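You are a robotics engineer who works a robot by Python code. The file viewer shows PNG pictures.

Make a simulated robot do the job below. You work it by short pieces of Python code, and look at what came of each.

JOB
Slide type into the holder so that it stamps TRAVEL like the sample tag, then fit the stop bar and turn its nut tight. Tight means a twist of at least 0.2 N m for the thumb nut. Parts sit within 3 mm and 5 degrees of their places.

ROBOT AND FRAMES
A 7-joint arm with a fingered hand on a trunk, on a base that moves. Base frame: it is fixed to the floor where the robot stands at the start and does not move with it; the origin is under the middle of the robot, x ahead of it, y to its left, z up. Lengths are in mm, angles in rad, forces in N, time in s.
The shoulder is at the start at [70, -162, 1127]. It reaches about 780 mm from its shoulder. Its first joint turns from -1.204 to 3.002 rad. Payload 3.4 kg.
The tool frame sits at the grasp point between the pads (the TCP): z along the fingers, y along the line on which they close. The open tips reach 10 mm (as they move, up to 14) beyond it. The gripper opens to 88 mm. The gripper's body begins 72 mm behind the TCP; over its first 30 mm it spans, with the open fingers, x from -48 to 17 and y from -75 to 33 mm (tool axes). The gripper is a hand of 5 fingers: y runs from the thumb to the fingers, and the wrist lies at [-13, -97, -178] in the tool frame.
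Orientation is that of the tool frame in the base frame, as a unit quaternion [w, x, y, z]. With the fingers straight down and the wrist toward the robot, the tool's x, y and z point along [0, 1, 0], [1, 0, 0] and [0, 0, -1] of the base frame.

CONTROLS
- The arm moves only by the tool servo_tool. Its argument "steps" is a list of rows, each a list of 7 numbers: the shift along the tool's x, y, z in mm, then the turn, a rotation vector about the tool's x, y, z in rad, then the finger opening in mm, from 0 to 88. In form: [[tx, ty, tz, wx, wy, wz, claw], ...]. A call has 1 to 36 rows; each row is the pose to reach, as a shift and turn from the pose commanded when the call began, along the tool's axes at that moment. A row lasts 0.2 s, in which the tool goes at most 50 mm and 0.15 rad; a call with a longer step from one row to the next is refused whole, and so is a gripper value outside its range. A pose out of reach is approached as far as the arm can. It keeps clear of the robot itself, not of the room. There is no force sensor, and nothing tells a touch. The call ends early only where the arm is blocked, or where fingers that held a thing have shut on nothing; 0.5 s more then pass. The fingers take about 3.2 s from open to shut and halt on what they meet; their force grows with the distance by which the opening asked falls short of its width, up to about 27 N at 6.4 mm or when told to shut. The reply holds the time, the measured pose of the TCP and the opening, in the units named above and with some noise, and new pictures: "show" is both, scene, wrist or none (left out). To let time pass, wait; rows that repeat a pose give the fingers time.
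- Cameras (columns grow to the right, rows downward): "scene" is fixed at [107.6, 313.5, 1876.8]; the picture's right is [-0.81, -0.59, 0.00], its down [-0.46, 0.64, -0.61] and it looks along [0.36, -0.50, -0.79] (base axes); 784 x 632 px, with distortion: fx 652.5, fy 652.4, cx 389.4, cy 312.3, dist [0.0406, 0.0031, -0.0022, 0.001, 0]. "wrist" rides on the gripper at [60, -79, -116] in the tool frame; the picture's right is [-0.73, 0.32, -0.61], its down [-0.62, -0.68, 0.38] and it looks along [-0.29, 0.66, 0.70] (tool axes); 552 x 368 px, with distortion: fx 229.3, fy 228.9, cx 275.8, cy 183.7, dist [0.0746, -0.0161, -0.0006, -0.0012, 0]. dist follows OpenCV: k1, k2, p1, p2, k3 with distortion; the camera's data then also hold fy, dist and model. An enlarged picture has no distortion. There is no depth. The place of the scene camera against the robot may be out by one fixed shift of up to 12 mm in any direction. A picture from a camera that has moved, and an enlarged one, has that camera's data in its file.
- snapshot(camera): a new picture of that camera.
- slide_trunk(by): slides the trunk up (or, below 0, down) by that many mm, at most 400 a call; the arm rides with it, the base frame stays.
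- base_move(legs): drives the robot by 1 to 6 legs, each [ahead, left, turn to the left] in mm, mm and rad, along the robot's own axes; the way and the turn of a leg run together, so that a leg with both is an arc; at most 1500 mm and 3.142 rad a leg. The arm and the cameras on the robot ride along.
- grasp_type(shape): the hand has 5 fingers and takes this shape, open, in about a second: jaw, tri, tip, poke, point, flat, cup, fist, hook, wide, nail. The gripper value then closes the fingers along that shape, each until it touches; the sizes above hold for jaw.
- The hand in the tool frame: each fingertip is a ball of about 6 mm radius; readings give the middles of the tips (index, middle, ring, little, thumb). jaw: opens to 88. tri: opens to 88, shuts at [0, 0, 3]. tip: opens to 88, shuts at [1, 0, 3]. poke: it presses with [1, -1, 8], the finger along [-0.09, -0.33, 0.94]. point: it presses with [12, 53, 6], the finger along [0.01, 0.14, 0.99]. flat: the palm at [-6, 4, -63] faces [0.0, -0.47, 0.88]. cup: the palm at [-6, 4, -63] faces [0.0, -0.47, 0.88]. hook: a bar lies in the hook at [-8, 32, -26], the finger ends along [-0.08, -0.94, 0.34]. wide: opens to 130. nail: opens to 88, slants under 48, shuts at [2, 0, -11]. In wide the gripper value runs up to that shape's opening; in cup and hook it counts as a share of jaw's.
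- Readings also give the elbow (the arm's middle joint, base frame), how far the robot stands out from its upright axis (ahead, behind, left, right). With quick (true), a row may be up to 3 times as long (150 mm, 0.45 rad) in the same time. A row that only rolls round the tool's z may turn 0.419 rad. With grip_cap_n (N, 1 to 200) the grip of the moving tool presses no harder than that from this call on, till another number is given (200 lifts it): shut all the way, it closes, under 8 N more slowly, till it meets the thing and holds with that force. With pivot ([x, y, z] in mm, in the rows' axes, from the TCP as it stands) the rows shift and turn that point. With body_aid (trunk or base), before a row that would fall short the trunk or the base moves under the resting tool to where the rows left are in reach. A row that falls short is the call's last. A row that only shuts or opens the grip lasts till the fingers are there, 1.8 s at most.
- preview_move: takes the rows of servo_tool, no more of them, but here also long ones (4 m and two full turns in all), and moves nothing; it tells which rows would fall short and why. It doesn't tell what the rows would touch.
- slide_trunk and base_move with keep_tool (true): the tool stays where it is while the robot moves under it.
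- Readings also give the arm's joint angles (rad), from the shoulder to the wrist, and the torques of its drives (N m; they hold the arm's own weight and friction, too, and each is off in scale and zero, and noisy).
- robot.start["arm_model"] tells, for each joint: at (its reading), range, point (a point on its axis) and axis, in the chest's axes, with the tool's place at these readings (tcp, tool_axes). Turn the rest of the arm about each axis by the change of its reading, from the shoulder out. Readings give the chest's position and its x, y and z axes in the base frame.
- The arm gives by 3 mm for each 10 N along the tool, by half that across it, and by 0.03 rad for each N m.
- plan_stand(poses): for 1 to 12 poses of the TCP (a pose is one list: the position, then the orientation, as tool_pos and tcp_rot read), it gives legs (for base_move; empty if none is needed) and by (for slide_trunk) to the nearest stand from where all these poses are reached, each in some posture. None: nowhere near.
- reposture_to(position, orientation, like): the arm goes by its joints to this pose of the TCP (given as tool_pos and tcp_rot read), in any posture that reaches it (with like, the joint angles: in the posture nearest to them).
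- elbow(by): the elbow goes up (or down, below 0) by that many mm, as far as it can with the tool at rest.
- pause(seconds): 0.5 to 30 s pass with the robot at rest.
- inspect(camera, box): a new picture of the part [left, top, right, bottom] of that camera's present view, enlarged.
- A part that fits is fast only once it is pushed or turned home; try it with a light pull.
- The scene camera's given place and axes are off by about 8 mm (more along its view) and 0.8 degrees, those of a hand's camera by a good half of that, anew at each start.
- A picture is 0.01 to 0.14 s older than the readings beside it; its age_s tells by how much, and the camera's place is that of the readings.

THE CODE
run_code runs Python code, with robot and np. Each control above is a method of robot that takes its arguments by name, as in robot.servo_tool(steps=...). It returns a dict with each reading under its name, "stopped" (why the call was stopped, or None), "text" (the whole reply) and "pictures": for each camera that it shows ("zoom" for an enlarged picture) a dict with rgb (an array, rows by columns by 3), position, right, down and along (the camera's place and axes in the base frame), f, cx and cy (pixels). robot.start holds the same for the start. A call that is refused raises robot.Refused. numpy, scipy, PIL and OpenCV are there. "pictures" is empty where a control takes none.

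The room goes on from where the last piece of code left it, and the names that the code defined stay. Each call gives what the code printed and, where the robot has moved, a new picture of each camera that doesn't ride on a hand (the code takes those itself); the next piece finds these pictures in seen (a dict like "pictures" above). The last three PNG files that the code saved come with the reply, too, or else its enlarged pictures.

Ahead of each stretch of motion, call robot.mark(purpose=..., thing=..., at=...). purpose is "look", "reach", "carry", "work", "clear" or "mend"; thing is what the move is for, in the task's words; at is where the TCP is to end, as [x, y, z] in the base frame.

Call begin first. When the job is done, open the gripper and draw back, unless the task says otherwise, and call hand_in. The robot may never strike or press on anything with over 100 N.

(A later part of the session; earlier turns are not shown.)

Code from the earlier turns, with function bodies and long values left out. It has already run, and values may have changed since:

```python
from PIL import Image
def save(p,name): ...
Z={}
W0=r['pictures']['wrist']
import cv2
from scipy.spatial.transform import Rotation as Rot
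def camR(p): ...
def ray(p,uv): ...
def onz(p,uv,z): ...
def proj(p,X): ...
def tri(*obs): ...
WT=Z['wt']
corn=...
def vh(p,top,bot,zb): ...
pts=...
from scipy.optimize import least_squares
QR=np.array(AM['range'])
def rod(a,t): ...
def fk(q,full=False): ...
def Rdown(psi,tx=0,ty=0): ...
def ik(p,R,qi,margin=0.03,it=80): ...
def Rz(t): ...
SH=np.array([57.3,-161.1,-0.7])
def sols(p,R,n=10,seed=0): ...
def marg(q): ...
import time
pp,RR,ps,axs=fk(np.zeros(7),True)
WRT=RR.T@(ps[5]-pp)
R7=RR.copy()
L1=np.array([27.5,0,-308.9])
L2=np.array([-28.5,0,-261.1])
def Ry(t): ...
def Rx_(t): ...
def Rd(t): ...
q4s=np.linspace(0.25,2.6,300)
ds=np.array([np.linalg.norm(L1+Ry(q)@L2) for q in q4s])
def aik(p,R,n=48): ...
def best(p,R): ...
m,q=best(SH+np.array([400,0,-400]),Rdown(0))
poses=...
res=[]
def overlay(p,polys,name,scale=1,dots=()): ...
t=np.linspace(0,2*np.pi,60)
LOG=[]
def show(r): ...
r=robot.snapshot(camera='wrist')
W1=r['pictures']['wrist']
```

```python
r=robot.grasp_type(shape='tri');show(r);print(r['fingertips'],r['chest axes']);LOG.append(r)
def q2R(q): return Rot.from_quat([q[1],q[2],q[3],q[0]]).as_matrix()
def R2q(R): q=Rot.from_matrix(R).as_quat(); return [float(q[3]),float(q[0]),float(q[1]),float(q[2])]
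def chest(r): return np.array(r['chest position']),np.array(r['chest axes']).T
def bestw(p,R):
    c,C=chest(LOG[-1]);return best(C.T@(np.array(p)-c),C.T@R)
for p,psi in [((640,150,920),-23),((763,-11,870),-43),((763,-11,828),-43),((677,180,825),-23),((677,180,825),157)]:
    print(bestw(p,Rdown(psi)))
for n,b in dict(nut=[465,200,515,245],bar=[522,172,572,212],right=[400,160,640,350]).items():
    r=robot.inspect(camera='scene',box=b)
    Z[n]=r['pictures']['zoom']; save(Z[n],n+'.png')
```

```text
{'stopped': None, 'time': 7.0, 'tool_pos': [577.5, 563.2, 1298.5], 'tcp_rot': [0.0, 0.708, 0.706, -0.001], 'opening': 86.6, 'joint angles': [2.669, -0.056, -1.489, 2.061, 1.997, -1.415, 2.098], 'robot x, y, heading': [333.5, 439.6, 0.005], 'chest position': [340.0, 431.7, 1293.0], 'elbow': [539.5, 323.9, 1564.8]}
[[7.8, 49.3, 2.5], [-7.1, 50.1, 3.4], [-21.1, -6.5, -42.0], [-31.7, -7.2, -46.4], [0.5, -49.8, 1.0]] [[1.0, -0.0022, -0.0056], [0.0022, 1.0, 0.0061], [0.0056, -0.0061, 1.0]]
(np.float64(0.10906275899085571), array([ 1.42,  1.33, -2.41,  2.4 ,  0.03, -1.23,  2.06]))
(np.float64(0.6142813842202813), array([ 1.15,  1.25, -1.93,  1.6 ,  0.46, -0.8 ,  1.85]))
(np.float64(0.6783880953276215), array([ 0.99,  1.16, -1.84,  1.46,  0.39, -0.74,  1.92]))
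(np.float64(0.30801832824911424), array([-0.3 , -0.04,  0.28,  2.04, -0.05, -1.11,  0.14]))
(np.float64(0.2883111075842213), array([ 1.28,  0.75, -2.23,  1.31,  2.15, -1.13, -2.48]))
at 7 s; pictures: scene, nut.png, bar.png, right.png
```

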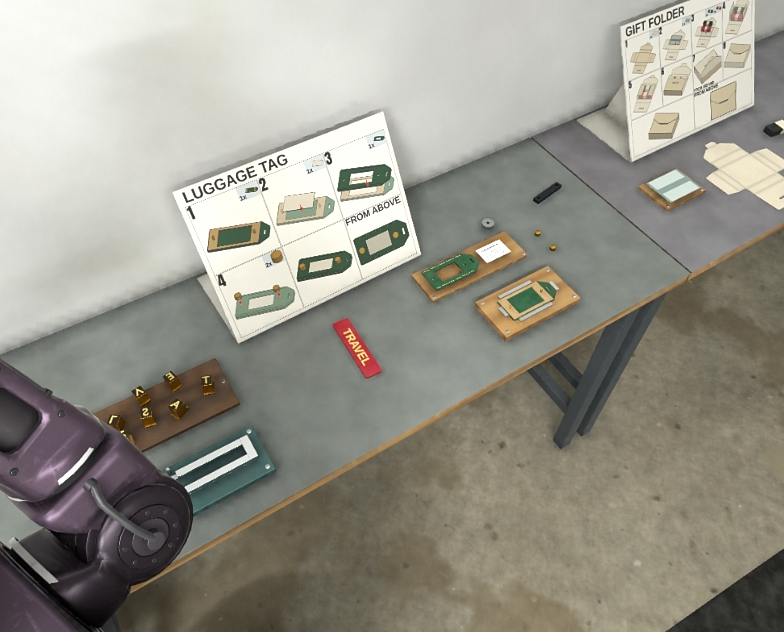

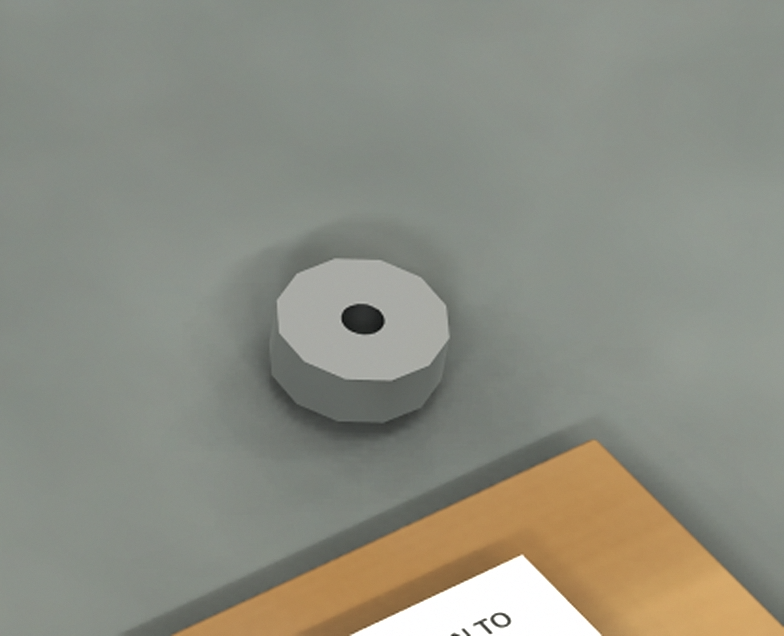

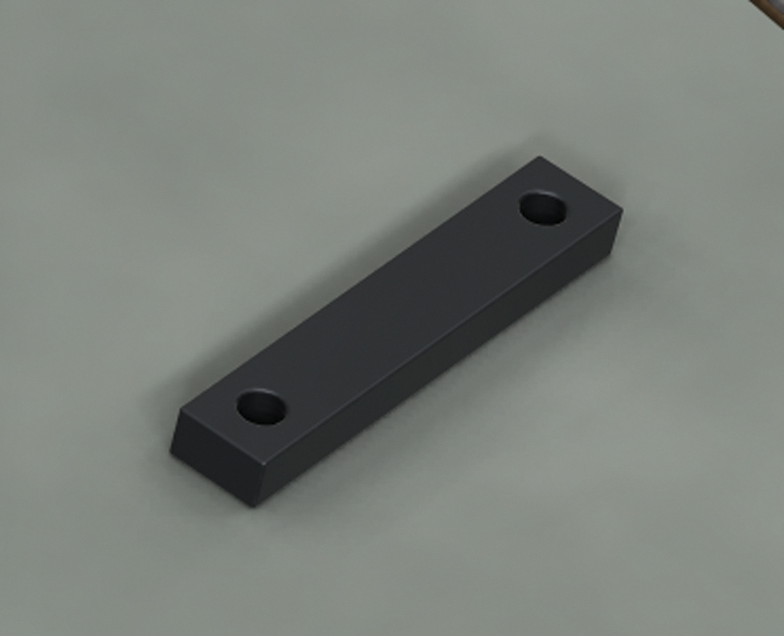

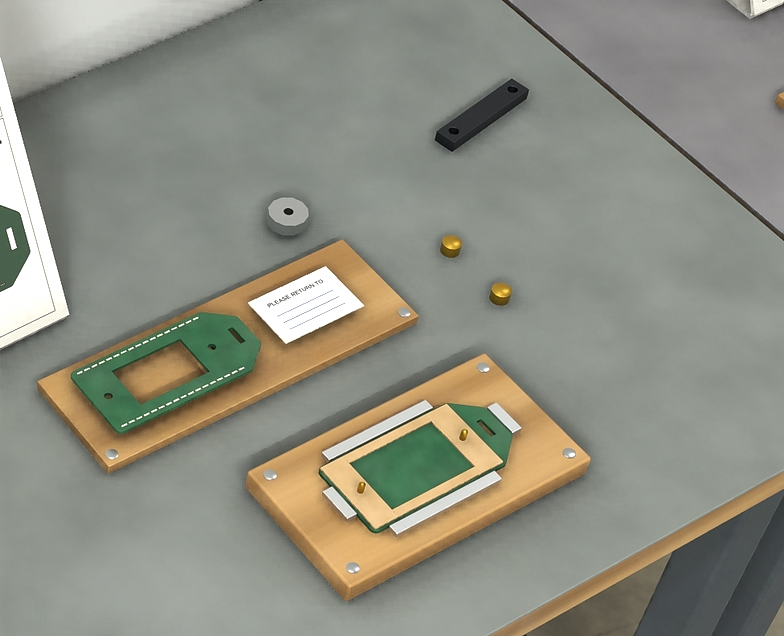

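```python
from scipy.spatial.transform import Slerp
def meas(r): return np.array(r['tool_pos'],float),q2R(r['tcp_rot'])
CMD=dict(p=meas(LOG[-1])[0],R=meas(LOG[-1])[1],g=88.)
def yaw(R): return np.degrees(np.arctan2(R[1,1],R[0,1]))
def torows(poses):
    p0,R0_=CMD['p'],CMD['R']
    return [[*map(float,R0_.T@(np.array(p)-p0)),*map(float,Rot.from_matrix(R0_.T@R).as_rotvec()),float(g)] for p,R,g in poses]
def seg(a,b,v=40,w=0.13,n=None,ease=False):
    (p0,Ra,g0),(p1,Rb,g1)=a,b;p0=np.array(p0,float);p1=np.array(p1,float)
    rv=Rot.from_matrix(Ra.T@Rb).as_rotvec()
    if n is None: n=int(max(1,np.ceil(max(np.linalg.norm(p1-p0)/v,np.linalg.norm(rv)/w)*(1.25 if ease else 1))))
    s=np.arange(1,n+1)/n
    if ease: s=0.5*s+0.5*(3*s**2-2*s**3)
    return [(p0+(p1-p0)*t,Ra@Rot.from_rotvec(rv*t).as_matrix(),g1) for t in s]
def cur(): return (CMD['p'].copy(),CMD['R'].copy(),CMD['g'])
def brief(r):
    p,R=meas(r)
    print('t',r['time'],'stop',r['stopped'],'p',p,'yaw %.2f'%yaw(R),'tilt',np.degrees(R[:2,2]),'dp',p-CMD['p'],'open',r['opening'],'q',np.array(r['joint angles']),'tq',np.array(r['joint torques']))
def run(poses,**kw):
    for i in range(0,len(poses),36):
        ch=poses[i:i+36]
        r=robot.servo_tool(steps=torows(ch),**kw);LOG.append(r)
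        CMD.update(p=np.array(ch[-1][0],float),R=ch[-1][1].copy(),g=ch[-1][2])
        brief(r)
        if r['stopped']:
            print(r['text']);CMD['p'],CMD['R']=meas(r);raise RuntimeError('stopped')
    return r
def prev(poses):
    if len(poses)>36: poses=poses[::-1][::int(np.ceil(len(poses)/36))][::-1]
    r=robot.preview_move(steps=torows(poses));print(r['text']);return r
P1=(np.array([680,170,925.]),Rdown(-10),45)
P2=(np.array([763,-11,880.]),Rdown(-43),36)
r=prev(seg(cur(),P1,ease=True)+seg(P1,P2));print(r.keys())
```

```text
would fall short: row 5, 6, 7, 8, 9, 10, 11, 12, 13, 14, 15, 16, 17, 18, 19, 20, 21, 22, 23, 24 (row 5: joint 4 at its end (1 is at the shoulder); short by 4.0 mm and 0.0 rad; another posture of the arm reaches the last pose; with body_aid the robot looks for a place from which the rows are in reach)
fingertips at the last pose, as now bent (base frame): [[803.0, -37.0, 878.0], [794.0, -48.0, 877.0], [743.0, -19.0, 922.0], [736.0, -27.0, 927.0], [726.0, 25.0, 879.0]]
dict_keys(['stopped', 'text', 'would fall short', 'fingertips at the last pose, as now bent (base frame)', 'pictures'])
at 7 s; pictures: scene
```

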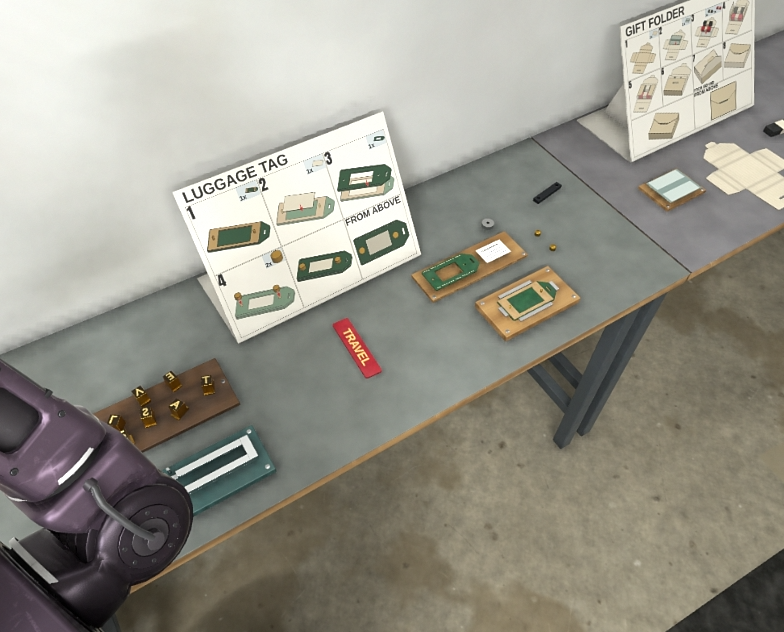

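```python
P1=(np.array([685,165,900.]),Rdown(0),45)
c,C=chest(LOG[-1]);Q=aik(C.T@(P1[0]-c),C.T@P1[1],36);m=np.min(np.minimum(Q-QR[:,0],QR[:,1]-Q),axis=1);print(np.c_[Q,m][m>0])
qa=np.array(LOG[-1]['joint angles']);Qf=Q[m>0];qb=Qf[np.argmin(np.abs(Qf[:,2]+2.1))]
for s in np.linspace(0,1,11):
    p,R,ps,_=fk(qa+(qb-qa)*s,True);print(c+C@p,(C@R)[:,2],c+C@ps[3])
```

```text
[[ 1.57  1.23 -2.55  2.21 -0.03 -0.84  1.86  0.02]
 [ 1.2   1.33 -2.09  2.21  0.06 -0.84  1.64  0.31]
 [ 0.57  1.35 -1.38  2.21  0.15 -0.86  1.42  0.31]
 [ 0.05  1.28 -0.78  2.21  0.23 -0.89  1.21  0.31]
 [-0.19  1.17 -0.45  2.21  0.3  -0.94  1.01  0.31]
 [-0.3   1.03 -0.25  2.21  0.35 -0.99  0.82  0.31]
 [-0.35  0.89 -0.11  2.21  0.39 -1.05  0.64  0.31]
 [-0.36  0.75 -0.01  2.21  0.41 -1.11  0.47  0.3 ]
 [-0.35  0.6   0.09  2.21  0.43 -1.18  0.3   0.23]
 [-0.33  0.46  0.18  2.21  0.43 -1.25  0.14  0.16]
 [-0.29  0.32  0.26  2.21  0.41 -1.32 -0.02  0.1 ]
 [-0.25  0.19  0.35  2.21  0.39 -1.38 -0.17  0.03]
 [ 1.56 -0.13  2.54  2.21 -0.4  -1.36 -2.58  0.02]]
[ 564.43  564.12 1300.43] [ 0.01 -0.   -1.  ] [ 533.14  314.25 1566.33]
[ 623.03  561.01 1309.96] [ 0.01  0.14 -0.99] [ 575.2   271.53 1544.95]
[ 683.4   544.98 1305.44] [ 0.02  0.25 -0.97] [ 609.83  228.72 1512.81]
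[ 740.35  516.72 1284.75] [ 0.05  0.32 -0.95] [ 634.3   186.66 1472.39]
[ 788.17  477.86 1247.88] [ 0.08  0.36 -0.93] [ 646.64  146.15 1426.86]
[ 821.57  430.73 1196.96] [ 0.1   0.36 -0.93] [ 645.89  107.98 1379.8 ]
[ 836.35  378.03 1136.  ] [ 0.12  0.33 -0.94] [ 632.1    72.91 1334.97]
[ 830.04  322.57 1070.25] [ 0.12  0.27 -0.95] [ 606.39   41.63 1295.93]
[ 802.06  267.03 1005.54] [ 0.1   0.19 -0.98] [ 570.84   14.77 1265.82]
[753.72 213.82 947.59] [ 0.06  0.1  -0.99] [ 528.34   -7.13 1247.05]
[687.96 164.9  901.45] [ 0. -0. -1.] [ 482.34  -23.61 1241.14]
at 7 s; pictures: none, as the robot has not moved
```

```python
robot.mark(purpose='reach',thing='type T',at=[763,-11,828])
r=robot.reposture_to(position=[685,165,900.],orientation=R2q(P1[1]),like=[float(x) for x in qb]);LOG.append(r)
CMD.update(p=P1[0].copy(),R=P1[1].copy());brief(r);show(r);print(r['fingertips'])
def snap(name='w.png'):
    p=robot.snapshot(camera='wrist')['pictures']['wrist']
    if name: save(p,name)
    return p
def zoom(box,name=None,cam='wrist'):
    p=robot.inspect(camera=cam,box=[int(round(x)) for x in box])['pictures']['zoom']
    if name: save(p,name)
    return p
W2=snap()
for i in range(4):
    p=snap(None);print(p['position'],p['along'].tolist(),p['right'].tolist())
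```

```text
t 10.5 stop None p [684.5 165.1 900.1] yaw 0.00 tilt [-0.08  0.24] dp [-0.5  0.1  0.1] open 86.6 q [ 1.11  1.36 -2.02  2.25  0.02 -0.87  1.65] tq [ 3.35  4.23  3.78  1.92 -0.48 -0.07  0.05]
{'stopped': None, 'time': 10.5, 'tool_pos': [684.5, 165.1, 900.1], 'tcp_rot': [-0.002, 0.707, 0.707, 0.001], 'opening': 86.6, 'joint angles': [1.108, 1.361, -2.023, 2.246, 0.019, -0.866, 1.648], 'robot x, y, heading': [333.5, 439.6, 0.005], 'chest position': [341.2, 428.9, 1293.4], 'elbow': [476.4, -19.7, 1242.5]}
[[7.8, 49.3, 2.5], [-7.1, 50.1, 3.4], [-21.4, -6.4, -46.0], [-31.5, -7.3, -52.3], [0.5, -49.8, 1.0]]
[ 606.6  224.6 1017.3] [0.6575, -0.2865, -0.6969] [0.3211, -0.7303, 0.6031]
[ 606.6  224.6 1017.3] [0.6575, -0.2865, -0.6969] [0.3211, -0.7303, 0.6031]
[ 606.6  224.6 1017.3] [0.6575, -0.2865, -0.6969] [0.3211, -0.7303, 0.6031]
[ 606.6  224.6 1017.3] [0.6575, -0.2865, -0.6969] [0.3211, -0.7303, 0.6031]
at 11 s; pictures: scene, w.png
```

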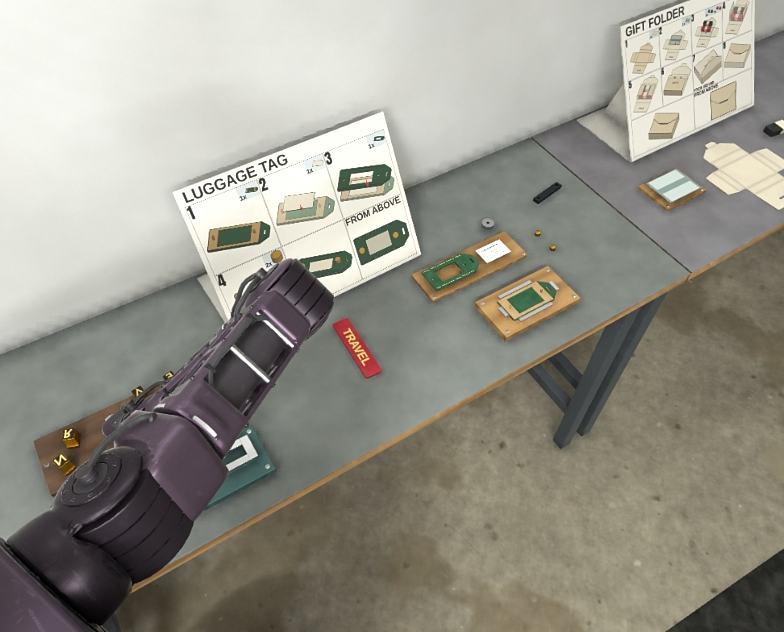

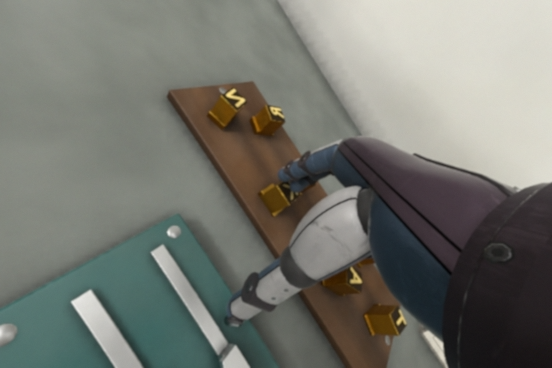

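```python
Z['a1']=zoom([55,215,265,365],'a1.png');Z['a2']=zoom([160,65,300,160],'a2.png');Z['a3']=zoom([315,260,425,355],'a3.png')
```

```text
at 11 s; pictures: a1.png, a2.png, a3.png
```

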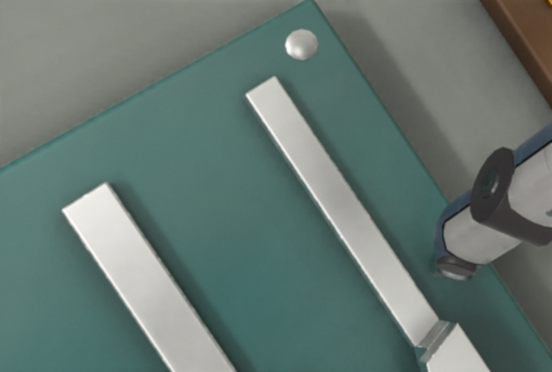

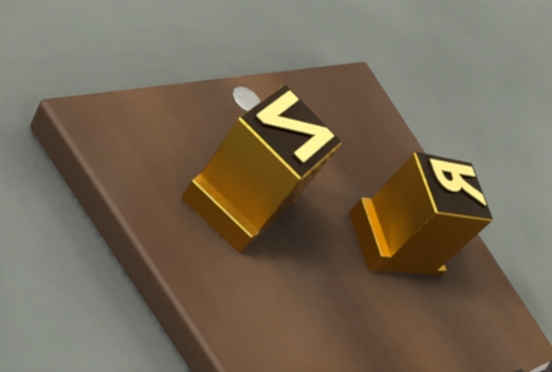

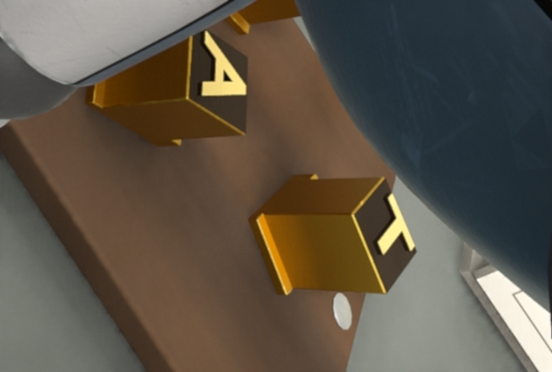

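```python
Pm=(np.array([712,98,892.]),Rdown(-17),60)
r=run(seg(cur(),Pm,n=5,ease=True));print(r['fingertips'])
W3=snap()
```

```text
t 12.0 stop None p [711.1  99.  893.4] yaw -16.67 tilt [-0.16  0.02] dp [-0.9  1.   1.4] open 62.4 q [ 1.1   1.38 -1.96  2.09  0.14 -0.87  1.76] tq [ 4.05  5.92  3.97  1.35 -0.51 -0.18  0.  ]
[[7.4, 35.1, 3.1], [-6.9, 37.5, 2.9], [-21.1, -5.8, -47.4], [-31.5, -7.3, -52.3], [0.2, -37.9, 3.0]]
at 12 s; pictures: scene, w.png
```

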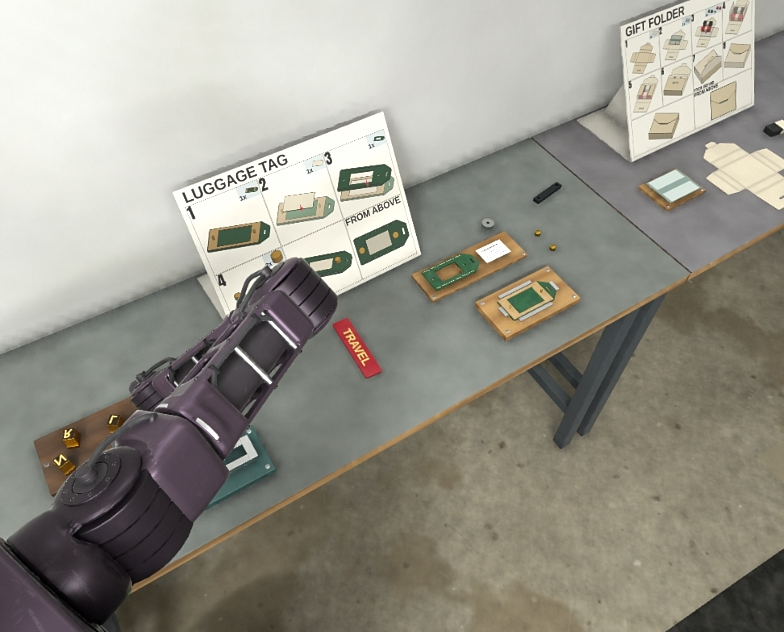

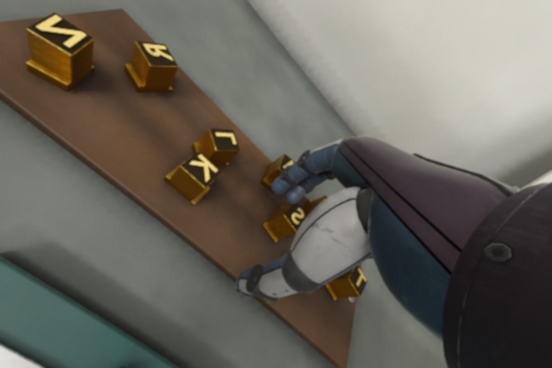

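```python
Z['b1']=zoom([15,5,190,110],'b1.png');Z['b2']=zoom([150,118,270,210],'b2.png');Z['b3']=zoom([255,190,385,310],'b3.png')
print(W3['position'],W2['position'])
print('N',tri((W2,(235,99)),(W3,(60,29)),(Z['t3'],(286,411))),tri((W2,(235,99)),(W3,(60,29)),(WT,(213,40))))
print('T',tri((W2,(400,320)),(W3,(360,282)),(Z['t1'],(572,199))),tri((W2,(400,320)),(W3,(360,282)),(WT,(404,305))))
print('rail',tri((Z['a1'],(107,182)),(Z['h2'],(159,437))),tri((Z['a1'],(107,182)),(Z['wh2'],(105,21))))
```

```text
[ 654.8  177.4 1009.1] [ 606.6  224.6 1017.3]
N (array([821.73, 247.85, 853.09]), [6.54, 11.34, 11.04]) (array([780.98, 237.82, 880.76]), [1.11, 1.57, 2.68])
T (array([703.42,  12.42, 898.6 ]), [9.51, 8.54, 17.9]) (array([702.03,  -5.72, 881.6 ]), [1.93, 1.6, 0.43])
rail (array([615.62, 231.83, 924.46]), [7.33, 7.33]) (array([619.94, 223.65, 858.79]), [0.97, 0.97])
at 12 s; pictures: b1.png, b2.png, b3.png
```

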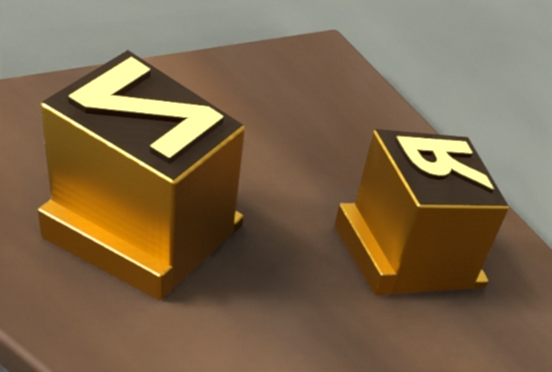

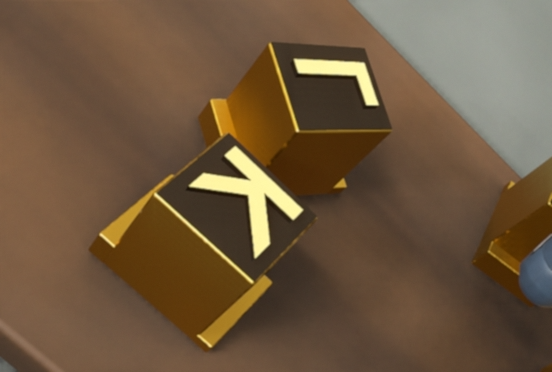

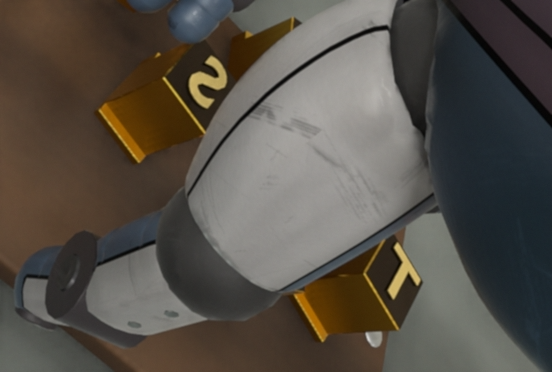

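```python
OBS=[]  # (picture, station, object, feature, uv, sigma px)
def add(p,st,obj,d,s=1.0):
    for f,uv in d.items(): OBS.append((p,st,obj,f,np.array(uv,float),s))
for k,(n,c) in corn.items(): add(Z[n],'S',k,dict(zip(['TL','TR','BR','BL'],c)))
add(Z['t1'],'S','T',dict(BLft=(553,336),BRft=(653,320),BLfb=(557,344)))
add(Z['t3'],'S','R',dict(TLft=(442,276),TRft=(340,293),TLfb=(455,293),TRfb=(354,310)))
add(Z['t2'],'S','K',dict(TLft=(275,587),BLft=(408,535),BRft=(379,465),TLfb=(284,601)))
add(Z['a2'],2,'N',dict(TR=(239,117),TL=(300,178),BL=(342,143),BR=(286,85),TRft=(193,180),TLft=(253,235),TRfb=(183,199),TLfb=(243,252)))
add(Z['a2'],2,'R',dict(TR=(415,153),TL=(436,211),BL=(492,219),BR=(471,165)))
add(Z['a3'],2,'T',dict(BL=(351,214),BR=(385,293),TR=(416,251),TL=(384,177),BLft=(255,217),BRft=(287,293)))
add(Z['a3'],2,'A',dict(BR=(189,98),TR=(246,134),TL=(247,57)))
add(Z['b1'],3,'N',dict(TR=(41,104),TL=(174,182),BL=(244,126),BR=(129,50),TRft=(39,209),TLft=(161,276),TLfb=(161,299),TRfb=(41,235)))
add(Z['b1'],3,'R',dict(TR=(374,130),TL=(417,206),BL=(508,207),BR=(461,136),TLft=(381,276),TLfb=(377,294),TRft=(339,205)))
add(Z['b2'],3,'L',dict(TR=(272,42),TL=(297,131),BL=(391,129),BR=(364,48)))
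add(Z['b2'],3,'K',dict(TL=(154,195),TR=(228,134),BR=(317,217),BL=(252,284)))
add(Z['b3'],3,'T',dict(BL=(368,275),BR=(398,330),TR=(423,285)))
add(Z['b3'],3,'S',dict(BL=(163,76)))
for k,uv in dict(T=(404,305),E=(392,241),A=(347,243),V=(354,184),R=(261,62),N=(213,40)).items(): add(WT,0,k,dict(C=uv),2.)
add(Z['a1'],2,'H',dict(railN_end_out=(62,209),railN_end_in=(107,182),railF_end_in=(246,95),railF_end_out=(275,76),sFL=(302,44),lipF_out=(457,323)))
add(Z['wh2'],0,'H',dict(railN_end_out=(85,26),railN_end_in=(105,21),railF_end_in=(183,5),stud=(230,195),pin=(375,161),lipF_out=(366,204),lipF_c=(341,211),lipN_out=(252,241),lipN_c=(283,231),sNL=(16,32)),1.5)
add(Z['wh'],0,'H',dict(sNL=(161,48),sFL=(243,31),sNR=(341,323),endN_out=(352,276)))
for k,(p,uv,_) in pts.items():
    if k not in('studb','pinb'): add(p,'S','H',{k:uv},1.5)
add(Z['h2'],'S','H',dict(sNL=(189,550),sFL=(84,284)));add(Z['h4'],'S','H',dict(sNR=(604,492),sFR=(404,121),endN_outb=(431,452)),1.5)
add(Z['h3'],'S','H',dict(pad1=(353,606),pad1b=(358,613),pad2=(460,550)),1.)
PAR=dict(zt=881,bh=27,bl=20,bw=18,fs=28,ft=6,fb=3,
 hx=565,hy=50,hyaw=-23,zf=850,rin=15,rout=23,rh=3,rend=188,cl=113,lh=11,lin=10.7,lc=12.5,lcb=108,sa=-35,sb=122,sh=22,pa=31,pb=122,ph=15,sca=38,scb1=200,scb2=-20,sch=1,pada=-48,padb1=131,padb2=113)
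for k,(n,c) in corn.items():
    P=np.array([onz(Z[n],uv,881) for uv in c]);up=(P[0]+P[1]-P[2]-P[3])
    PAR[k+'x']=P[:,0].mean()-35;PAR[k+'y']=P[:,1].mean()-8;PAR[k+'t']=np.degrees(np.arctan2(up[1],up[0]))
PRI={}
def addcam(st,sp,sr):
    for i in range(6): PAR[f'c{st}_{i}']=0.;PRI[f'c{st}_{i}']=(0,sp if i<3 else sr)
addcam('S',12,1.0);addcam('W',3,0.4)
addcam(0,2,0.2);addcam(2,.3,.1);addcam(3,.3,.1)
PRI['sch']=(1,.5)
def bloc(f,P):
    if f=='C': return np.array([0,0,P['bh']+.5])
    u=1 if f[0]=='T' else -1; l=1 if f[1]=='L' else -1
    if len(f)==2: return np.array([u*P['bl']/2,l*P['bw']/2,P['bh']])
    if f[2:]=='fi': return np.array([u*P['bl']/2,l*P['bw']/2,P['ft'] if u>0 else P['fb']])
    return np.array([u*P['fs']/2,l*P['bw']/2,0 if f[3]=='b' else (P['ft'] if u>0 else P['fb'])])
def hloc(f,P):
    s=-1 if 'N' in f else 1; g=f.replace('N','').replace('F','')
    return np.array({'rail_end_in':(s*P['rin'],P['rend'],P['rh']),'rail_end_out':(s*P['rout'],P['rend'],P['rh']),'rail_in':(s*P['rin'],P['cl'],P['rh']),'rail_out':(s*P['rout'],P['cl'],P['rh']),
    'lip_out':(s*P['rout'],P['cl'],P['lh']),'lip_c':(s*P['lc'],P['cl'],P['lh']),'lip_in':(s*P['lin'],P['lcb'],P['lh']),'end_in':(s*P['lin'],0,P['lh']),'end_out':(s*P['rout'],0,P['lh']),'end_outb':(s*P['rout'],0,0),
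    'stud':(P['sa'],P['sb'],P['sh']),'pin':(P['pa'],P['pb'],P['ph']),'sL':(s*P['sca'],P['scb1'],P['sch']),'sR':(s*P['sca'],P['scb2'],P['sch']),
    'pad1':(P['pada'],P['padb1'],P['rh']),'pad1b':(P['pada'],P['padb1'],0),'pad2':(P['pada'],P['padb2'],P['rh'])}[g])
def HW(x,P=None):
    P=P or PAR; return np.array([P['hx'],P['hy'],P['zf']])+np.array(x,float)@Rz(np.radians(P['hyaw'])).T
def WH_(x,P=None):
    P=P or PAR; return (np.array(x,float)-np.array([P['hx'],P['hy'],P['zf']]))@Rz(np.radians(P['hyaw']))
def feat(obj,f,P):
    if obj=='H': return HW(hloc(f,P),P)
    return np.array([P[obj+'x'],P[obj+'y'],P['zt']-P['bh']])+Rz(np.radians(P[obj+'t']))@bloc(f,P)
def corr(p,st='W',P=None):
    P=P or PAR
    d=np.array([P[f'c{st}_{i}'] for i in range(6)])
    if st not in('S','W'): d=d+np.array([P[f'cW_{i}'] for i in range(6)])
    R=camR(p);q=dict(p);q['position']=p['position']+R@d[:3];R=R@Rot.from_rotvec(np.radians(d[3:])).as_matrix()
    q['right'],q['down'],q['along']=R.T;return q
def BA(verbose=True):
    keys=list(PAR)
    def res(x):
        P=dict(zip(keys,x));cache={};out=[]
        for p,st,obj,f,uv,s in OBS:
            if id(p) not in cache:
                q=corr(p,st,P);cache[id(p)]=(q['position'],np.array([q['right'],q['down'],q['along']]))
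            o,M=cache[id(p)];c=M@(feat(obj,f,P)-o)
            out+=[(p['f']*c[0]/c[2]+p['cx']-uv[0])/s,(p['f']*c[1]/c[2]+p['cy']-uv[1])/s]
        return np.r_[out,[(P[k]-m)/s for k,(m,s) in PRI.items()]]
    s=least_squares(res,np.array([PAR[k] for k in keys],float),loss='soft_l1',f_scale=2,x_scale='jac',max_nfev=40)
    PAR.update(zip(keys,s.x));sd=np.sqrt(np.diag(np.linalg.pinv(s.jac.T@s.jac)))
    e=s.fun[:2*len(OBS)].reshape(-1,2);print('rms',np.sqrt((e**2).mean()))
    for o,x in zip(OBS,e):
        if np.linalg.norm(x)>2.5: print('  out',o[1:4],x)
    if verbose: print(', '.join(f'{k}={PAR[k]:.2f}±{d:.2f}' for k,d in zip(keys,sd)))
t=time.time();BA();print(time.time()-t)
```

```text
rms 7.119422020843531
  out ('S', 'L', 'TL') [-2.92  0.76]
  out ('S', 'L', 'TR') [-2.6   0.24]
  out ('S', 'L', 'BL') [-1.94  1.76]
  out ('S', 'K', 'BL') [ 2.02 -2.31]
  out ('S', 'R', 'BR') [0.06 2.58]
  out ('S', 'K', 'TLft') [ 0.74 -2.65]
  out ('S', 'K', 'TLfb') [ 1.92 -2.18]
  out (2, 'N', 'TLfb') [-2.92 -0.61]
  out (2, 'T', 'BLft') [2.   1.77]
  out (3, 'R', 'TL') [ 2.66 -0.06]
  out (3, 'R', 'BR') [6.76 1.25]
  out (3, 'L', 'TL') [4.08 1.14]
  out (3, 'L', 'BL') [3.49 1.9 ]
  out (3, 'K', 'TL') [-18.6   -1.86]
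  out (3, 'K', 'TR') [-17.3   -2.76]
  out (3, 'K', 'BR') [-15.    0.5]
  out (3, 'K', 'BL') [-15.11   0.74]
  out (3, 'T', 'BR') [ 3.21 -0.01]
  out (3, 'T', 'TR') [ 1.11 -2.35]
  out (3, 'S', 'BL') [-101.19  -55.53]
  out (2, 'H', 'sFL') [ 4.9  -5.05]
  out (0, 'H', 'lipN_out') [ 2.59 -1.36]
  out (0, 'H', 'sNL') [-0.26  7.92]
  out (0, 'H', 'sNL') [-0.24  5.14]
  out (0, 'H', 'sFL') [-2.19  5.14]
  out (0, 'H', 'sNR') [-2.89  1.98]
  out ('S', 'H', 'railN_in') [ 3.74 -0.47]
  out ('S', 'H', 'railF_out') [ 3.26 -0.23]
  out ('S', 'H', 'sNL') [-2.29 -2.67]
  out ('S', 'H', 'sNR') [-1.61 -2.98]
zt=887.97±4.89, bh=26.45±0.20, bl=19.40±0.11, bw=17.36±0.09, fs=25.05±0.20, ft=6.36±0.17, fb=2.26±0.23, hx=552.39±1.98, hy=52.44±1.85, hyaw=-22.32±0.27, zf=863.81±4.93, rin=14.41±0.12, rout=21.91±0.13, rh=2.86±0.36, rend=181.99±0.83, cl=109.95±0.52, lh=11.96±0.41, lin=10.31±0.14, lc=11.93±0.18, lcb=105.54±0.52, sa=-33.39±0.67, sb=118.45±0.59, sh=23.77±1.11, pa=30.00±0.71, pb=118.44±0.60, ph=16.42±1.10, sca=37.03±0.24, scb1=186.18±0.86, scb2=-20.65±0.25, sch=-7.48±0.50, pada=-42.64±0.25, padb1=126.09±0.59, padb2=110.48±0.54, Tx=691.10±2.16, Ty=0.03±2.04, Tt=-42.47±0.39, Ex=746.48±2.28, Ey=31.77±2.17, Et=-7.63±0.49, Ax=696.47±2.17, Ay=63.90±2.04, At=-84.19±0.44, Vx=766.71±2.35, Vy=84.22±2.23, Vt=167.14±0.58, Lx=758.04±2.35, Ly=145.24±2.25, Lt=122.41±0.55, Sx=726.35±2.25, Sy=104.05±2.13, St=-33.46±0.57, Kx=725.50±2.28, Ky=156.87±2.18, Kt=67.26±0.44, Rx=795.49±2.54, Ry=203.79±2.42, Rt=137.53±0.38, Nx=767.40±2.52, Ny=240.30±2.41, Nt=176.14±0.35, cS_0=17.72±3.99, cS_1=9.66±4.32, cS_2=3.45±5.73, cS_3=-0.23±0.15, cS_4=0.57±0.21, cS_5=-0.56±0.23, cW_0=-3.33±3.04, cW_1=4.19±2.41, cW_2=-11.41±4.05, cW_3=-0.13±0.19, cW_4=0.42±0.16, cW_5=-0.14±0.20, c0_0=-1.27±1.74, c0_1=-0.57±1.72, c0_2=-0.79±1.89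, c0_3=0.28±0.17, c0_4=-0.16±0.17, c0_5=-0.00±0.13, c2_0=0.24±0.31, c2_1=0.21±0.31, c2_2=0.00±0.27, c2_3=0.04±0.09, c2_4=-0.10±0.10, c2_5=-0.07±0.08, c3_0=-0.24±0.32, c3_1=-0.15±0.30, c3_2=-0.04±0.28, c3_3=-0.12±0.10, c3_4=0.23±0.13, c3_5=0.07±0.08
7.774220943450928
at 12 s; pictures: none, as the robot has not moved
```

```python
def bwire(T_,P=None):
    P=P or PAR; R,t=T_
    ls=[['TL','TR','BR','BL','TL'],['TL','TLfi','TLft','TLfb','BLfb','BLft','BLfi','BL'],['TR','TRfi','TRft','TRfb','BRfb','BRft','BRfi','BR'],['TLft','TRft'],['BLft','BRft'],['TLfb','TRfb'],['BLfb','BRfb']]
    return [np.array([R@bloc(f,P)+t for f in l]) for l in ls]
def bpose(k): return Rz(np.radians(PAR[k+'t'])),np.array([PAR[k+'x'],PAR[k+'y'],PAR['zt']-PAR['bh']])
Z['b4']=zoom([240,165,350,255],'b4.png')
z=zoom([215,135,400,320])
overlay(corr(z,3),sum([bwire(bpose(k)) for k in 'TEAVSLK'],[]),'o.png',2)
overlay(corr(Z['b4'],3),[],'o2.png',2)
```

```text
at 12 s; pictures: b4.png, o.png, o2.png
```

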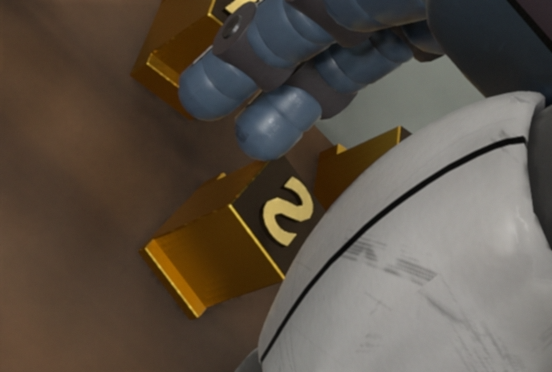

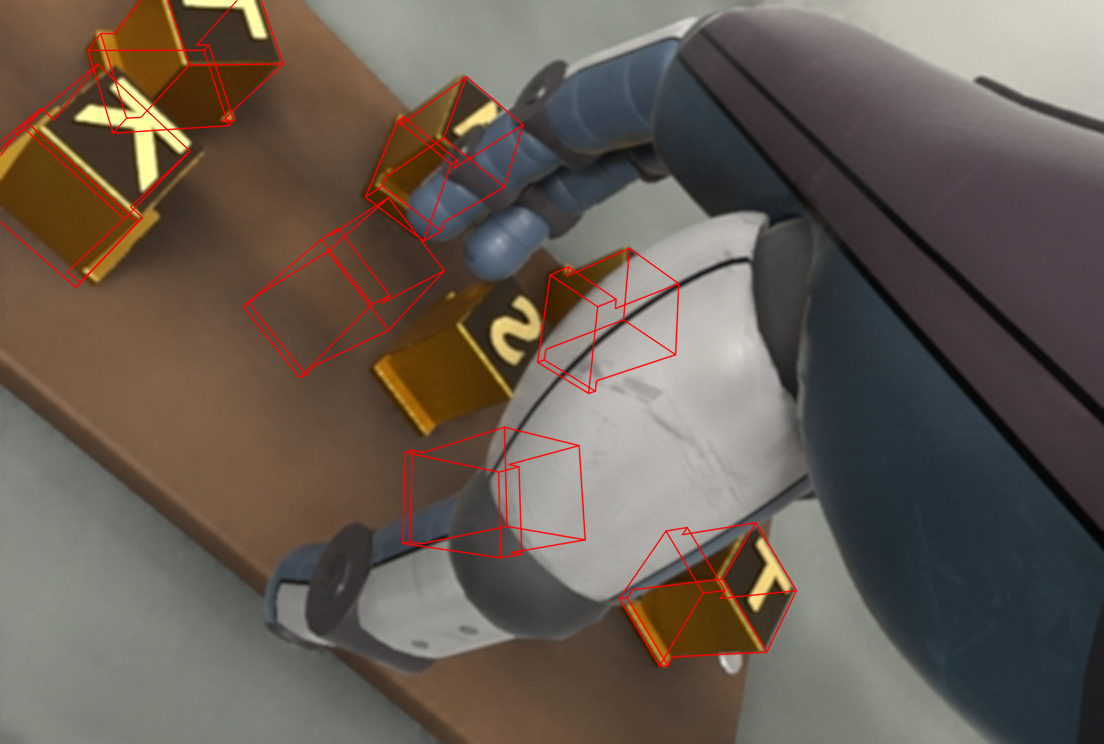

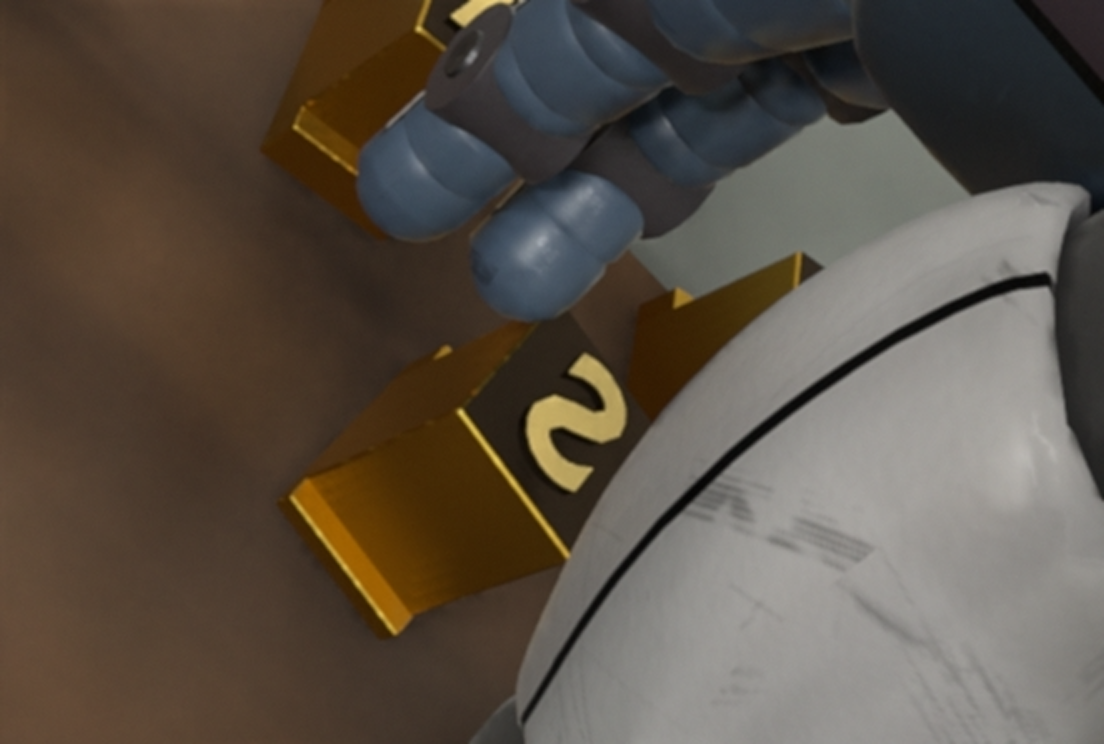

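```python
OBS[:]=[o for o in OBS if not(o[1]==3 and o[2] in 'KS') and not(o[2]=='H' and o[3] in('sNL','sFL','sNR','sFR'))]
def fitblock(p,d,T0,free6=False):
    R0b,t0=T0
    def mk(x): 
        x=np.r_[x,np.zeros(6-len(x))];return Rot.from_rotvec([x[4],x[5],x[2]]).as_matrix()@R0b,t0+np.array([x[0],x[1],x[3]])
    def res(x):
        R,t=mk(x);return np.concatenate([proj(p,R@bloc(f,PAR)+t)[0]-uv for f,uv in d.items()])
    s=least_squares(res,np.zeros(6 if free6 else 3),x_scale='jac');R,t=mk(s.x)
    print(t,'yaw',np.degrees(np.arctan2(R[1,0],R[0,0])).round(1),'tilt',np.degrees(R[:2,2]),'rms',np.sqrt((s.fun**2).mean()).round(2));return R,t
d=dict(BL=(230.5,205),BLft=(145.5,247.5),BRft=(197,317),BLfb=(139.5,251),BR=(285,280),TL=(279,151))
TS=fitblock(corr(Z['b4'],3),d,bpose('S'));fitblock(corr(Z['b4'],3),d,bpose('S'),True);print(bpose('S')[1],PAR['St'])
p,R=meas(LOG[-1]);print(p+np.array(LOG[-1]['fingertips'])@R.T)
# fingertips as calibration marks
for ft,uv in zip(LOG[-1]['fingertips'][:2],[(208,90),(266,130)]):
    X=p+R@np.array(ft);print(proj(Z['b4'],X),proj(corr(Z['b4']),X),uv)
```

```text
[723.13  73.97 861.53] yaw -34.9 tilt [0. 0.] rms 0.38
[723.32  73.55 861.06] yaw -35.1 tilt [0.16 0.18] rms 0.29
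[726.35 104.05 861.53] -33.462952319372626
[[746.84  96.02 890.2 ]
 [745.04  81.63 890.4 ]
 [699.62  80.43 940.82]
 [695.22  70.9  945.73]
 [674.84 110.07 890.51]]
[[203.51  84.65]] [[213.57  60.2 ]] (208, 90)
[[264.13 123.13]] [[269.88  97.12]] (266, 130)
at 12 s; pictures: none, as the robot has not moved
```

```python
r3=LOG[-1];TIPOBS=[]
def toolpose(p):
    # precise tool pose belonging to a wrist picture (nominal mount)
    R=camR(p)@MC.T; return p['position']-R@PC,R
Ms=[];Ps=[]
for pic,rr in [(W0,robot.start),(W1,LOG[1]),(W2,LOG[3]),(W3,LOG[4])]:
    p,R=meas(rr);Ms.append(R.T@camR(pic));Ps.append(R.T@(pic['position']-p))
MC=Rot.from_matrix(Ms).mean().as_matrix();PC=np.mean(Ps,0);print(np.array(Ps),MC.T)
robot.mark(purpose='mend',thing='hand clear of type S',at=[712,101,925])
up=(np.array([712,101,915.]),Rdown(-17),50)
r=run(seg(cur(),up,n=2)+[(np.array([711,96,930.]),Rdown(-19),45)]);print(r['fingertips'])
W4=snap();r4=r
```

```text
[[  57.6   -78.9  -116.6 ]
 [  59.33  -77.57 -116.97]
 [  60.    -78.07 -116.84]
 [  58.9   -76.75 -115.51]] [[-0.73  0.32 -0.61]
 [-0.62 -0.68  0.38]
 [-0.29  0.66  0.7 ]]
t 13.1 stop None p [709.5  96.1 932.1] yaw -19.06 tilt [-0.09 -0.07] dp [-1.5  0.1  2.1] open 38.3 q [ 1.17  1.47 -1.91  2.2   0.26 -0.95  1.67] tq [ 3.46  4.13  4.42  0.96 -0.46  0.01  0.03]
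[[7.2, 24.8, 3.0], [-7.1, 24.2, 2.0], [-21.4, -6.8, -48.5], [-30.0, -7.2, -52.6], [0.8, -23.2, 2.3]]
at 13 s; pictures: scene, w.png
```

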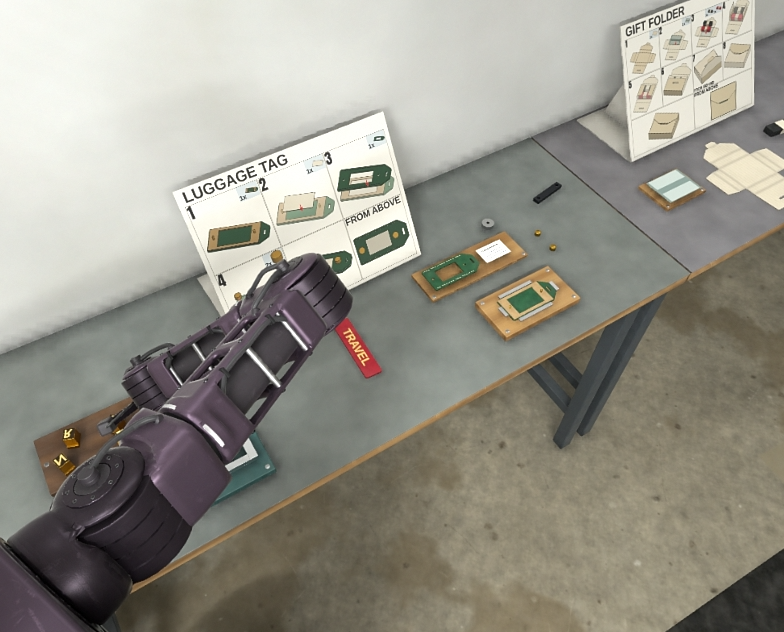

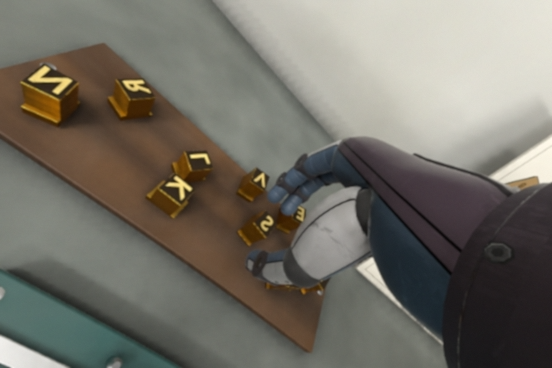

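```python
from scipy.ndimage import map_coordinates, gaussian_filter1d
Z['c1']=zoom([15,52,165,135]);Z['c2']=zoom([135,140,230,225]);Z['c3']=zoom([225,160,335,250],'c3.png');Z['c4']=zoom([0,262,180,368],'c4.png')
HM_open=np.array([(274,170),(300,148),(340,135),(368,132),(552,176),(552,368),(440,368),(440,340),(400,312),(368,257),(320,286),(295,296),(232,332),(220,318),(228,295),(278,255),(298,212),(305,198),(285,197)],np.float32)
HM=np.array([(266,190),(290,162),(340,135),(368,132),(552,176),(552,368),(440,368),(440,340),(400,315),(368,257),(320,288),(280,302),(234,294),(240,250),(265,246),(284,250),(300,215),(280,218)],np.float32)
def poses_all(P=None):
    P=P or PAR
    return {k:(Rz(np.radians(P[k+'t'])),np.array([P[k+'x'],P[k+'y'],P['zt']-P['bh']])) for k in BL}
def bboxes(T_):
    P=PAR;w=P['bw']/2
    return [(T_,(-P['bl']/2,-w,0),(P['bl']/2,w,P['bh'])),(T_,(0,-w,0),(P['fs']/2,w,P['ft'])),(T_,(-P['fs']/2,-w,0),(0,w,P['fb']))]
def hpose(): return Rz(np.radians(PAR['hyaw'])),HW([0,0,0])
def hboxes():
    P=PAR;T_=hpose();o=[]
    for s in(-1,1):
        a=sorted([s*P['rin'],s*P['rout']]);o.append((T_,(a[0],0,0),(a[1],P['rend'],P['rh'])))
        a=sorted([s*P['lin'],s*P['rout']]);o.append((T_,(a[0],0,7),(a[1],P['lcb'],P['lh'])))
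        a=sorted([s*P['lc'],s*P['rout']]);o.append((T_,(a[0],0,0),(a[1],P['cl'],P['lh'])))
    o.append((T_,(P['sa']-3.5,P['sb']-3.5,0),(P['sa']+3.5,P['sb']+3.5,P['sh']+1)));o.append((T_,(P['pa']-3.5,P['pb']-3.5,0),(P['pa']+3.5,P['pb']+3.5,P['ph']+1)))
    return o
def visible(o,X,boxes):
    v=np.ones(len(X),bool)
    for (R,t),lo,hi in boxes:
        a=(o-t)@R;d=(X-t)@R-a;lo=np.array(lo)+.08;hi=np.array(hi)-.08
        with np.errstate(all='ignore'): t1=(lo-a)/d;t2=(hi-a)/d
        tn=np.minimum(t1,t2).max(1);tf=np.maximum(t1,t2).min(1);v&=~((tn<tf)&(tn<1)&(tf>0))
    return v
BE=[('TL','TR'),('TR','BR'),('BR','BL'),('BL','TL')]+[(c,c+'fi') for c in('TL','TR','BL','BR')]+[('TLft','TRft'),('BLft','BRft'),('TLfb','TRfb'),('BLfb','BRfb'),('TLfb','BLfb'),('TRfb','BRfb')]
HE=sum([[(f'rail{s}_end_in',f'rail{s}_in'),(f'rail{s}_end_out',f'rail{s}_out'),(f'rail{s}_end_in',f'rail{s}_end_out'),(f'lip{s}_in',f'end{s}_in'),(f'lip{s}_out',f'end{s}_out'),(f'lip{s}_out',f'lip{s}_c')] for s in 'NF'],[])+[('pad1','pad2')]
def medge(p,A,B,boxes,w=5,mask=None,full=None,thr=5):
    uv=proj(p,[A,B]);L=np.linalg.norm(uv[1]-uv[0])
    if L<12 or min((np.array([A,B])-p['position'])@p['along'])<20: return None
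    n=int(min(L/4,250));s=(np.arange(n)+.5)/n;s=s[(s*L>4)&((1-s)*L>4)]
    X=A+np.outer(s,B-A);U=proj(p,X) if len(X) else np.zeros((0,2));h,wd=p['rgb'].shape[:2]
    ok=visible(p['position'],X,boxes)&(U[:,0]>w+3)&(U[:,0]<wd-w-4)&(U[:,1]>w+3)&(U[:,1]<h-w-4)
    if mask is not None and ok.any():
        fp=dict(p);fp.update({k:W0[k] for k in('f','fy','cx','cy','dist')})
        ok&=np.array([cv2.pointPolygonTest(mask,(float(u),float(v)),False)<0 for u,v in proj(fp,X)])
    U=U[ok]
    if len(U)<4: return None
    d=(uv[1]-uv[0])/L;nr=np.array([-d[1],d[0]]);k=np.arange(-w-3,w+3.01,.5)
    G=U[:,None,None,:]+k[None,:,None,None]*nr+np.array([-1.5,0,1.5])[None,None,:,None]*d
    im=p['rgb'].astype(float)
    pr=np.stack([map_coordinates(im[...,c],[G[...,1],G[...,0]],order=1,mode='nearest').mean(2) for c in range(3)],-1)
    g=np.linalg.norm(np.gradient(pr,.5,axis=1),axis=2);g=gaussian_filter1d(g,2.4,axis=1)
    gw=g*np.exp(-.5*(k/(1.2*w))**2);gw[:,np.abs(k)>w]=0;i=gw.argmax(1);rr=np.arange(len(U))
    for _ in range(3): i=np.clip(i+(g[rr,i+1]>g[rr,i])*1-(g[rr,i-1]>g[rr,i])*1,1,len(k)-2)
    a,b,c=g[rr,i-1],g[rr,i],g[rr,i+1];off=k[i]+.5*np.clip(.5*(a-c)/(a-2*b+c-1e-9),-1,1)
    good=(b>thr)&(b>=a)&(b>=c);tt=(U-uv[0])@d
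    if good.sum()<4: return None
    tt,off=tt[good],off[good];m=np.abs(off-np.median(off))<2.5
    for th in(1.2,.7,.6):
        if m.sum()<4: return None
        cf=np.polyfit(tt[m],off[m],1);m=np.abs(np.polyval(cf,tt)-off)<th
    if m.sum()<max(4,.45*len(U)) or abs(cf[0])>.08: return None
    e=np.percentile(tt[m],[10,90]);return uv[0]+np.outer(e,d)+np.outer(np.polyval(cf,e),nr)
for k in 'KS':
    for c in 'xyt': PAR[k.lower()+'2'+c]=PAR[k+c]
PAR.update(s2x=723.13,s2y=73.97,s2t=-34.9)
Rk,tk=fitblock(corr(Z['b2'],3),dict(TL=(154,195),TR=(228,134),BR=(317,217),BL=(252,284)),bpose('K'));PAR.update(k2x=tk[0],k2y=tk[1])
add(Z['b2'],3,'k2',dict(TL=(154,195),TR=(228,134),BR=(317,217),BL=(252,284)));add(Z['b4'],3,'s2',d)
addcam(4,.7,.1)
for st in(2,3):
    for i in range(3): PRI[f'c{st}_{i}']=(0,.7)
overlay(corr(Z['c1'],4),sum([bwire(bpose(k)) for k in 'NR'],[]),'o.png',2)
```

```text
[726.61 154.48 861.53] yaw 67.1 tilt [0. 0.] rms 0.95
at 13 s; pictures: c3.png, c4.png, o.png
```

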